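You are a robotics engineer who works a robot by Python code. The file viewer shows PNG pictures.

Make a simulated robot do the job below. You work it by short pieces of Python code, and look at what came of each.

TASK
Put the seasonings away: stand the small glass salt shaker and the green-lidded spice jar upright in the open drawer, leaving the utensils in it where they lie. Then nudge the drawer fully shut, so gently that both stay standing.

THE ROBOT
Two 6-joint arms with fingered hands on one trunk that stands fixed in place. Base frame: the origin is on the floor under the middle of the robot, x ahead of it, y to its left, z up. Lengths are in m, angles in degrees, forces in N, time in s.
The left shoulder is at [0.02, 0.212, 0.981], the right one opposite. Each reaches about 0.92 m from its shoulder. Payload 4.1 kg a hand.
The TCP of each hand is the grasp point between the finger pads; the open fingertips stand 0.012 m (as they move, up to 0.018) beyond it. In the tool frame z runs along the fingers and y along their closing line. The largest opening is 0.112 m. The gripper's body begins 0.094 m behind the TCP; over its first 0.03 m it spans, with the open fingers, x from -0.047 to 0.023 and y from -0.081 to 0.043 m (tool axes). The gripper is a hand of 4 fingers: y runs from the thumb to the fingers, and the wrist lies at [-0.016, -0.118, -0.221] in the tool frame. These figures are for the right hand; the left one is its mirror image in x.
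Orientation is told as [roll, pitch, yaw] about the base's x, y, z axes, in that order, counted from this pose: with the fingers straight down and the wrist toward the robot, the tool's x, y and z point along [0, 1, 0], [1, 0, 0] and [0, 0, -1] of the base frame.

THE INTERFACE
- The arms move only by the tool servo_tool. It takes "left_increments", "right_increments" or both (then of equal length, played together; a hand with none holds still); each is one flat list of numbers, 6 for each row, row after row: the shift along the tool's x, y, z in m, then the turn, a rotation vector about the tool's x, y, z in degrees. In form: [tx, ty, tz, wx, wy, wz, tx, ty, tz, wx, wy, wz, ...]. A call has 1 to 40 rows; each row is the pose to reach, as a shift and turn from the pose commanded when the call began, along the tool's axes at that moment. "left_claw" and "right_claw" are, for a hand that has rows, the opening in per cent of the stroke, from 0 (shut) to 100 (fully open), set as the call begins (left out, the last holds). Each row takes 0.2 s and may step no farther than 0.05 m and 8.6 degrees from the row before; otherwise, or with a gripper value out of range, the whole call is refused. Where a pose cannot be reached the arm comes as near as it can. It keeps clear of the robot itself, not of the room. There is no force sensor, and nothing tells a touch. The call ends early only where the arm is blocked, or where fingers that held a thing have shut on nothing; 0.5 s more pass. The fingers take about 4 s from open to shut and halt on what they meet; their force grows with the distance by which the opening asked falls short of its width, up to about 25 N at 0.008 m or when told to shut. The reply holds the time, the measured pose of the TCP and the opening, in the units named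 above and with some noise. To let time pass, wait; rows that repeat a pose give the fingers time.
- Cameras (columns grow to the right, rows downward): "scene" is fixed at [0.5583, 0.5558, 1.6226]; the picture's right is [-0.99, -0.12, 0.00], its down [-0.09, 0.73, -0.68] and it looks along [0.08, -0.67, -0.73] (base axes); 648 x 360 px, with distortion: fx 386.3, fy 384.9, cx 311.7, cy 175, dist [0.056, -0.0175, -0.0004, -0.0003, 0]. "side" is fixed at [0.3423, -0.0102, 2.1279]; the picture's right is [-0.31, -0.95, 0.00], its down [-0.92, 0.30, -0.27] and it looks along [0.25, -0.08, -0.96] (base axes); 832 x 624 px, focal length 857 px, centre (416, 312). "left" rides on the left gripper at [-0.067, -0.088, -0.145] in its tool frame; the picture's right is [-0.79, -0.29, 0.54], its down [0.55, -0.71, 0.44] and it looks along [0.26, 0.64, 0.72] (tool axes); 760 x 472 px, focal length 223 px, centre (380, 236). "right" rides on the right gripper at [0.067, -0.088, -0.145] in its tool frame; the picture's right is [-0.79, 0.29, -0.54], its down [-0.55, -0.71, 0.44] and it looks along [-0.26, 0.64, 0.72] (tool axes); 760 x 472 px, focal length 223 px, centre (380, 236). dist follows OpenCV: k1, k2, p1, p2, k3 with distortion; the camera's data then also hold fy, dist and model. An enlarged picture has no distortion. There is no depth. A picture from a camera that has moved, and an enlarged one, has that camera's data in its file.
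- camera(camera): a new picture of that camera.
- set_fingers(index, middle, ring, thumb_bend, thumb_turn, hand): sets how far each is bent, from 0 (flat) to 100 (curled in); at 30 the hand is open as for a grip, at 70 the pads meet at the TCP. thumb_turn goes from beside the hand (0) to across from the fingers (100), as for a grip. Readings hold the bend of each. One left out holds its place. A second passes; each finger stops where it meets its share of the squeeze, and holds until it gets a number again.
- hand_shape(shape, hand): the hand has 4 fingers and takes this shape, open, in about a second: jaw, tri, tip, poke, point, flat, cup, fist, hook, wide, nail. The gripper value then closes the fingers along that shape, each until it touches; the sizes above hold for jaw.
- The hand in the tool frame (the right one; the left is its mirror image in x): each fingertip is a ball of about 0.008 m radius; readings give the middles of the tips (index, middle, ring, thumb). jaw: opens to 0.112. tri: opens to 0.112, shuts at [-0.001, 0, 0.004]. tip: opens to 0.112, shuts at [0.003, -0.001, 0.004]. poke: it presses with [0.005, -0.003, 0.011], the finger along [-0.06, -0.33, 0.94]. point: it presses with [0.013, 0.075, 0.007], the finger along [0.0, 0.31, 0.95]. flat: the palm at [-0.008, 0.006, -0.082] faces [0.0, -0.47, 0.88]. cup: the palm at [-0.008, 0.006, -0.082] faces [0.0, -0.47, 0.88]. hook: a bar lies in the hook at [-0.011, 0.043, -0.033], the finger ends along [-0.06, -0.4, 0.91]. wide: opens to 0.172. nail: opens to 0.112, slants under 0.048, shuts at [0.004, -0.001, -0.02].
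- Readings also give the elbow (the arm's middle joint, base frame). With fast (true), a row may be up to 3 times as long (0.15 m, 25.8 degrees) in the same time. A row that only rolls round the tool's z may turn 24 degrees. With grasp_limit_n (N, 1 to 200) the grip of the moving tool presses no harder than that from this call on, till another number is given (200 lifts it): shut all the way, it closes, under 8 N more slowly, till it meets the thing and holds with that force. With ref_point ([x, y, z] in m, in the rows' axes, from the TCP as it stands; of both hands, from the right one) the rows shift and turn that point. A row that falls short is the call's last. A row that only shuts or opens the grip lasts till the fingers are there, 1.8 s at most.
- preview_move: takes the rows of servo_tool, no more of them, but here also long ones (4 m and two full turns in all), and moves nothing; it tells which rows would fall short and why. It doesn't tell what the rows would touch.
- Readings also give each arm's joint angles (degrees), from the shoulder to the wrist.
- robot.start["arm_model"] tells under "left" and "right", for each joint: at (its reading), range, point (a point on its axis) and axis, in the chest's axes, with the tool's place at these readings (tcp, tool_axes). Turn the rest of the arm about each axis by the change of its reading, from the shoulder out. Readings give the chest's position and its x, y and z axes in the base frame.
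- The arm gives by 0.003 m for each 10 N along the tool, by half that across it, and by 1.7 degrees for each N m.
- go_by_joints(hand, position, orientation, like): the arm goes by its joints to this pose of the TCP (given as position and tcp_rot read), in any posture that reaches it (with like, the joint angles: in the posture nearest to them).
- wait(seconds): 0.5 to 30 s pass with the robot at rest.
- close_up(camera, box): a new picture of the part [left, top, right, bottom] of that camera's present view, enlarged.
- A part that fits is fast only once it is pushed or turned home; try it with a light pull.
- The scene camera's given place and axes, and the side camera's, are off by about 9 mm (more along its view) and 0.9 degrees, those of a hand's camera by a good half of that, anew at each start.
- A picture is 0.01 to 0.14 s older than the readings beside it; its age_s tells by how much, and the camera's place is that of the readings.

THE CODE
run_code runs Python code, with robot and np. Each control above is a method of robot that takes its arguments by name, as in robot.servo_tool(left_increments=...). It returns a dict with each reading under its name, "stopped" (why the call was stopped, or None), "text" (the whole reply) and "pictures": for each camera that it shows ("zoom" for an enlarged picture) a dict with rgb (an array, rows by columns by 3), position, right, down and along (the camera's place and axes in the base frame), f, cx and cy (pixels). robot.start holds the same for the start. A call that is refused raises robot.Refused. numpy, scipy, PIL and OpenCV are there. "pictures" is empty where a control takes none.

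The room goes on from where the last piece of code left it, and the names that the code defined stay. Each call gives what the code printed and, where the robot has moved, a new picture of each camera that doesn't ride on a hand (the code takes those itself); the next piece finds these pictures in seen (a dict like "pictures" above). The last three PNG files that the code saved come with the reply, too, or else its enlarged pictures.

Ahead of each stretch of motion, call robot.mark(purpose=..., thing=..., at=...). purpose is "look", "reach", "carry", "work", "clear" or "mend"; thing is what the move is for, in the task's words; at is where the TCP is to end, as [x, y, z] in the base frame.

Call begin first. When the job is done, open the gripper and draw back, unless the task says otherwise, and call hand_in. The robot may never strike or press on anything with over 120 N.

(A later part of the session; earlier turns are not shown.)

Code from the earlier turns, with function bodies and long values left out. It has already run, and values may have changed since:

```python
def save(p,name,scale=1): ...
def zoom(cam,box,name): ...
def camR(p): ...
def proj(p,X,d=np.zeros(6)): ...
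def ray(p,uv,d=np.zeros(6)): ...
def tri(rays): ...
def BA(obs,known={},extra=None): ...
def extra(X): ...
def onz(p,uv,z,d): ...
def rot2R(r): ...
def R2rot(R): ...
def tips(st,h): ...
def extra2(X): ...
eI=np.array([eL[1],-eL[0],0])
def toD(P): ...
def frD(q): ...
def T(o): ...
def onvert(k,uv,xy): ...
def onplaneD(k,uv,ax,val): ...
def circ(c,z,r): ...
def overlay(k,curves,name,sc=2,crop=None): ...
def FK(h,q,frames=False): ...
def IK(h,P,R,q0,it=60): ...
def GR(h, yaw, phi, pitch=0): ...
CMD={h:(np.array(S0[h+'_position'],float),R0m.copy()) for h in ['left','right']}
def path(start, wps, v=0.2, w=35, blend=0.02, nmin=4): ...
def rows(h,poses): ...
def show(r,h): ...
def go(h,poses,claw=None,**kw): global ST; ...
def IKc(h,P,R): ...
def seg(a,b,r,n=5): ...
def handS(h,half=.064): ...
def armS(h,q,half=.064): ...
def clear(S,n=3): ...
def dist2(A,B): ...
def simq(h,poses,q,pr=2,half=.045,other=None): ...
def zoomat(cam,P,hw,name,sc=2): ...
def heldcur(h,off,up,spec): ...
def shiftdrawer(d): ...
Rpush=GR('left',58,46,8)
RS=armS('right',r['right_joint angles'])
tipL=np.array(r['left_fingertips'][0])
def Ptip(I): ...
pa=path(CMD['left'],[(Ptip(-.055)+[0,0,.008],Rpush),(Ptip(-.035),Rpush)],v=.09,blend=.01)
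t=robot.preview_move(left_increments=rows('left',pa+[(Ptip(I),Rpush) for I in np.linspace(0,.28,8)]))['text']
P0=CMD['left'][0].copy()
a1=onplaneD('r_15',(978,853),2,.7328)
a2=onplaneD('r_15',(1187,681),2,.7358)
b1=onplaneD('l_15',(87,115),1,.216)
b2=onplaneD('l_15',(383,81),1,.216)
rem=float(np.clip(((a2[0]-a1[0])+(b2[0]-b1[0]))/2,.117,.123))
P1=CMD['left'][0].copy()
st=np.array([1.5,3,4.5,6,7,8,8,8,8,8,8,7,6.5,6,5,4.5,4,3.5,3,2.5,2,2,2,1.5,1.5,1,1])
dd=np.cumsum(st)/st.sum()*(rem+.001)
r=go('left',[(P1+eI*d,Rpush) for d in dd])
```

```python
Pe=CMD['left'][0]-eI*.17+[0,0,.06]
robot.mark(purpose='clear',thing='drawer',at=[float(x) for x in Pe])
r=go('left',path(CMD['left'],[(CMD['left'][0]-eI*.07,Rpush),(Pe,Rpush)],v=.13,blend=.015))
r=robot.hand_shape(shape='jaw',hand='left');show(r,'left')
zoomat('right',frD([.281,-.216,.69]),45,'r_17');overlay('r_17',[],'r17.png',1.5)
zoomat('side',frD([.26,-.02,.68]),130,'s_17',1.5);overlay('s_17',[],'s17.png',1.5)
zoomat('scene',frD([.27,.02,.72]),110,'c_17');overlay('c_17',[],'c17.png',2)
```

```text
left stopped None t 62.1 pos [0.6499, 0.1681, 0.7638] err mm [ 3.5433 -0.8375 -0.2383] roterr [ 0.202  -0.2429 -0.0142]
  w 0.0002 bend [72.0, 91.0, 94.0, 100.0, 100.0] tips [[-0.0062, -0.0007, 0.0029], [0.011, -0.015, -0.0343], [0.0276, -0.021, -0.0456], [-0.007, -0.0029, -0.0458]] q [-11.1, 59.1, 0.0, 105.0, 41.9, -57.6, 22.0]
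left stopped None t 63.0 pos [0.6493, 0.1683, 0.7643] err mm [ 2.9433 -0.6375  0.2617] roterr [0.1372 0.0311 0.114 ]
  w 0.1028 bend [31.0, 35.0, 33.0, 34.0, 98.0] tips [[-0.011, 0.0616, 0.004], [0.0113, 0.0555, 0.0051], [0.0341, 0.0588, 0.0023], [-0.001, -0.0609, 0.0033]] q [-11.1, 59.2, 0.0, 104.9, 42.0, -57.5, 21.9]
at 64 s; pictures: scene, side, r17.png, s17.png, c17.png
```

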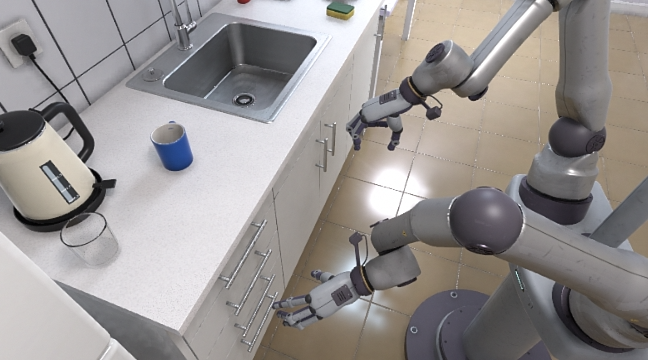

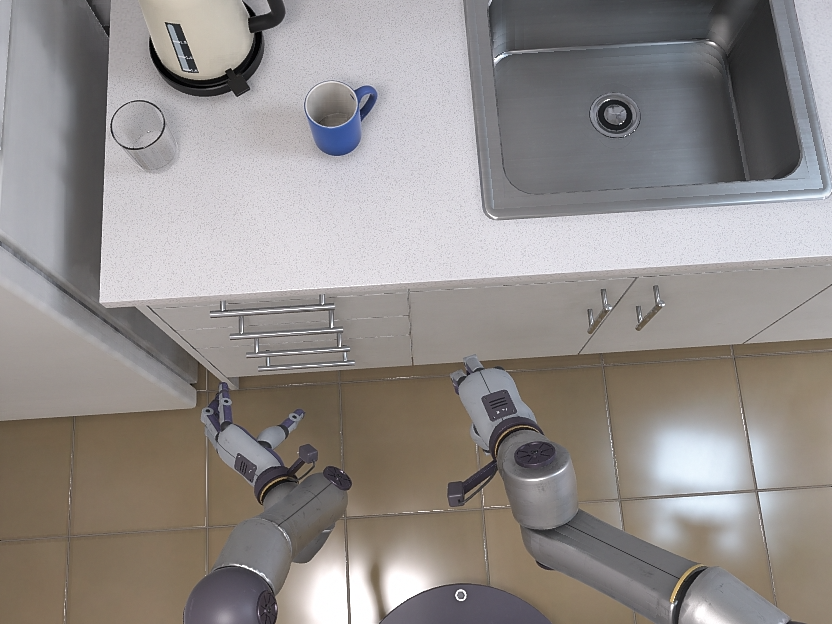

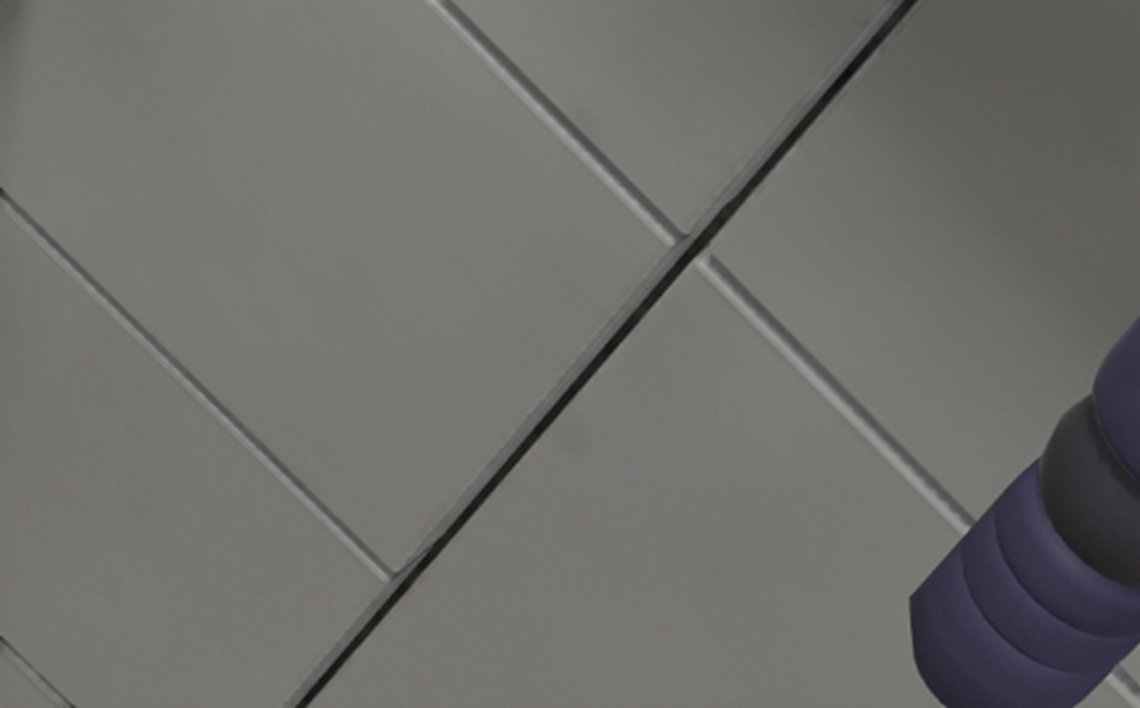

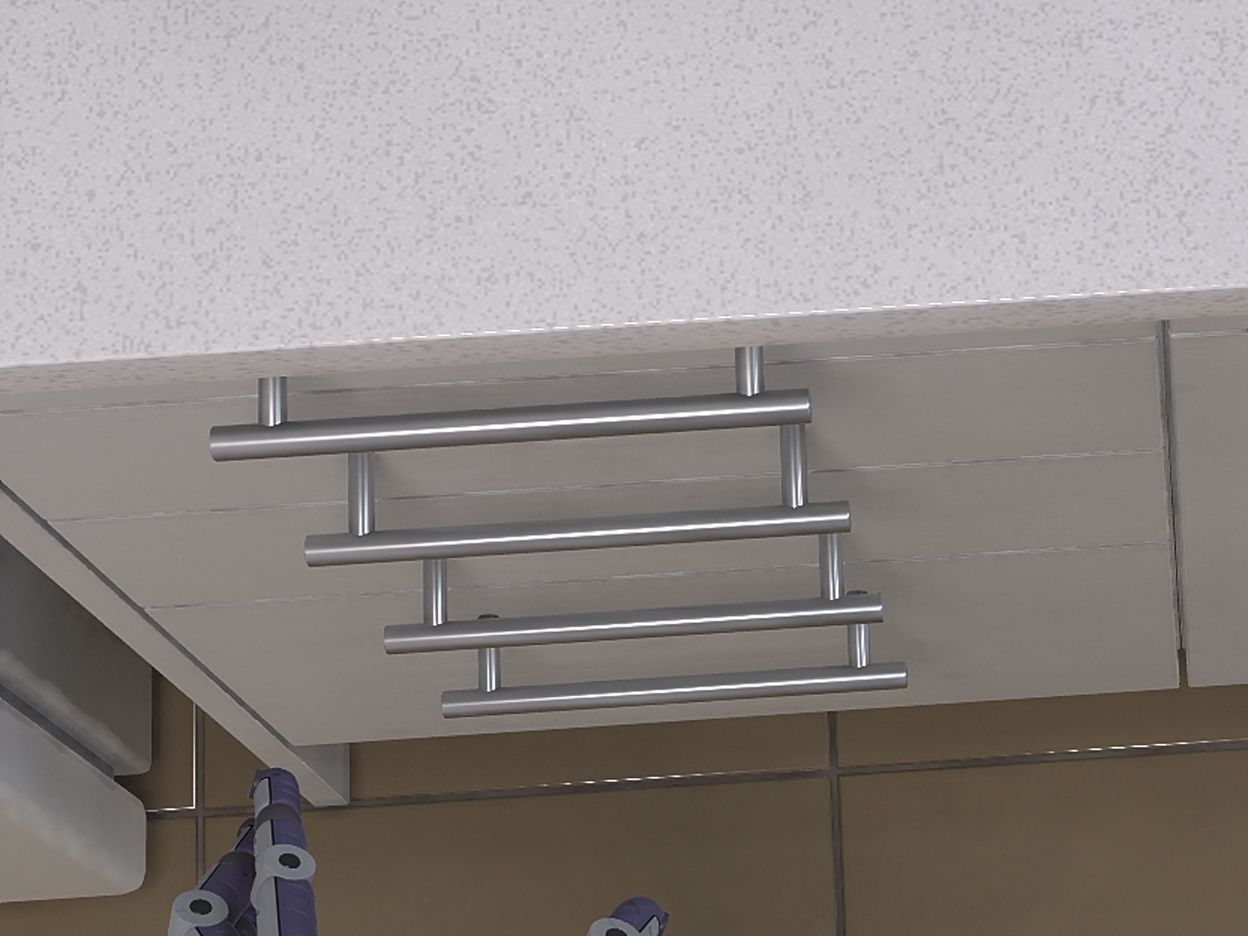

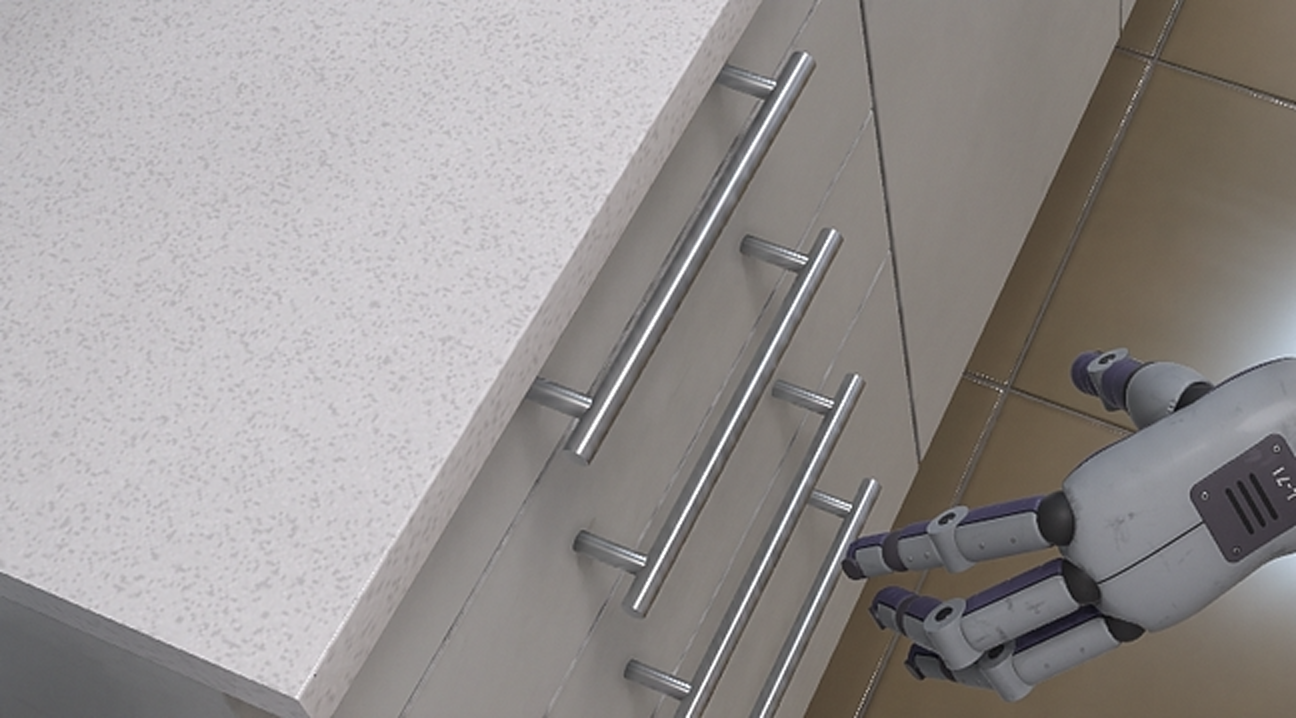

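Request:
hand_in()

```text
Handed in.
```

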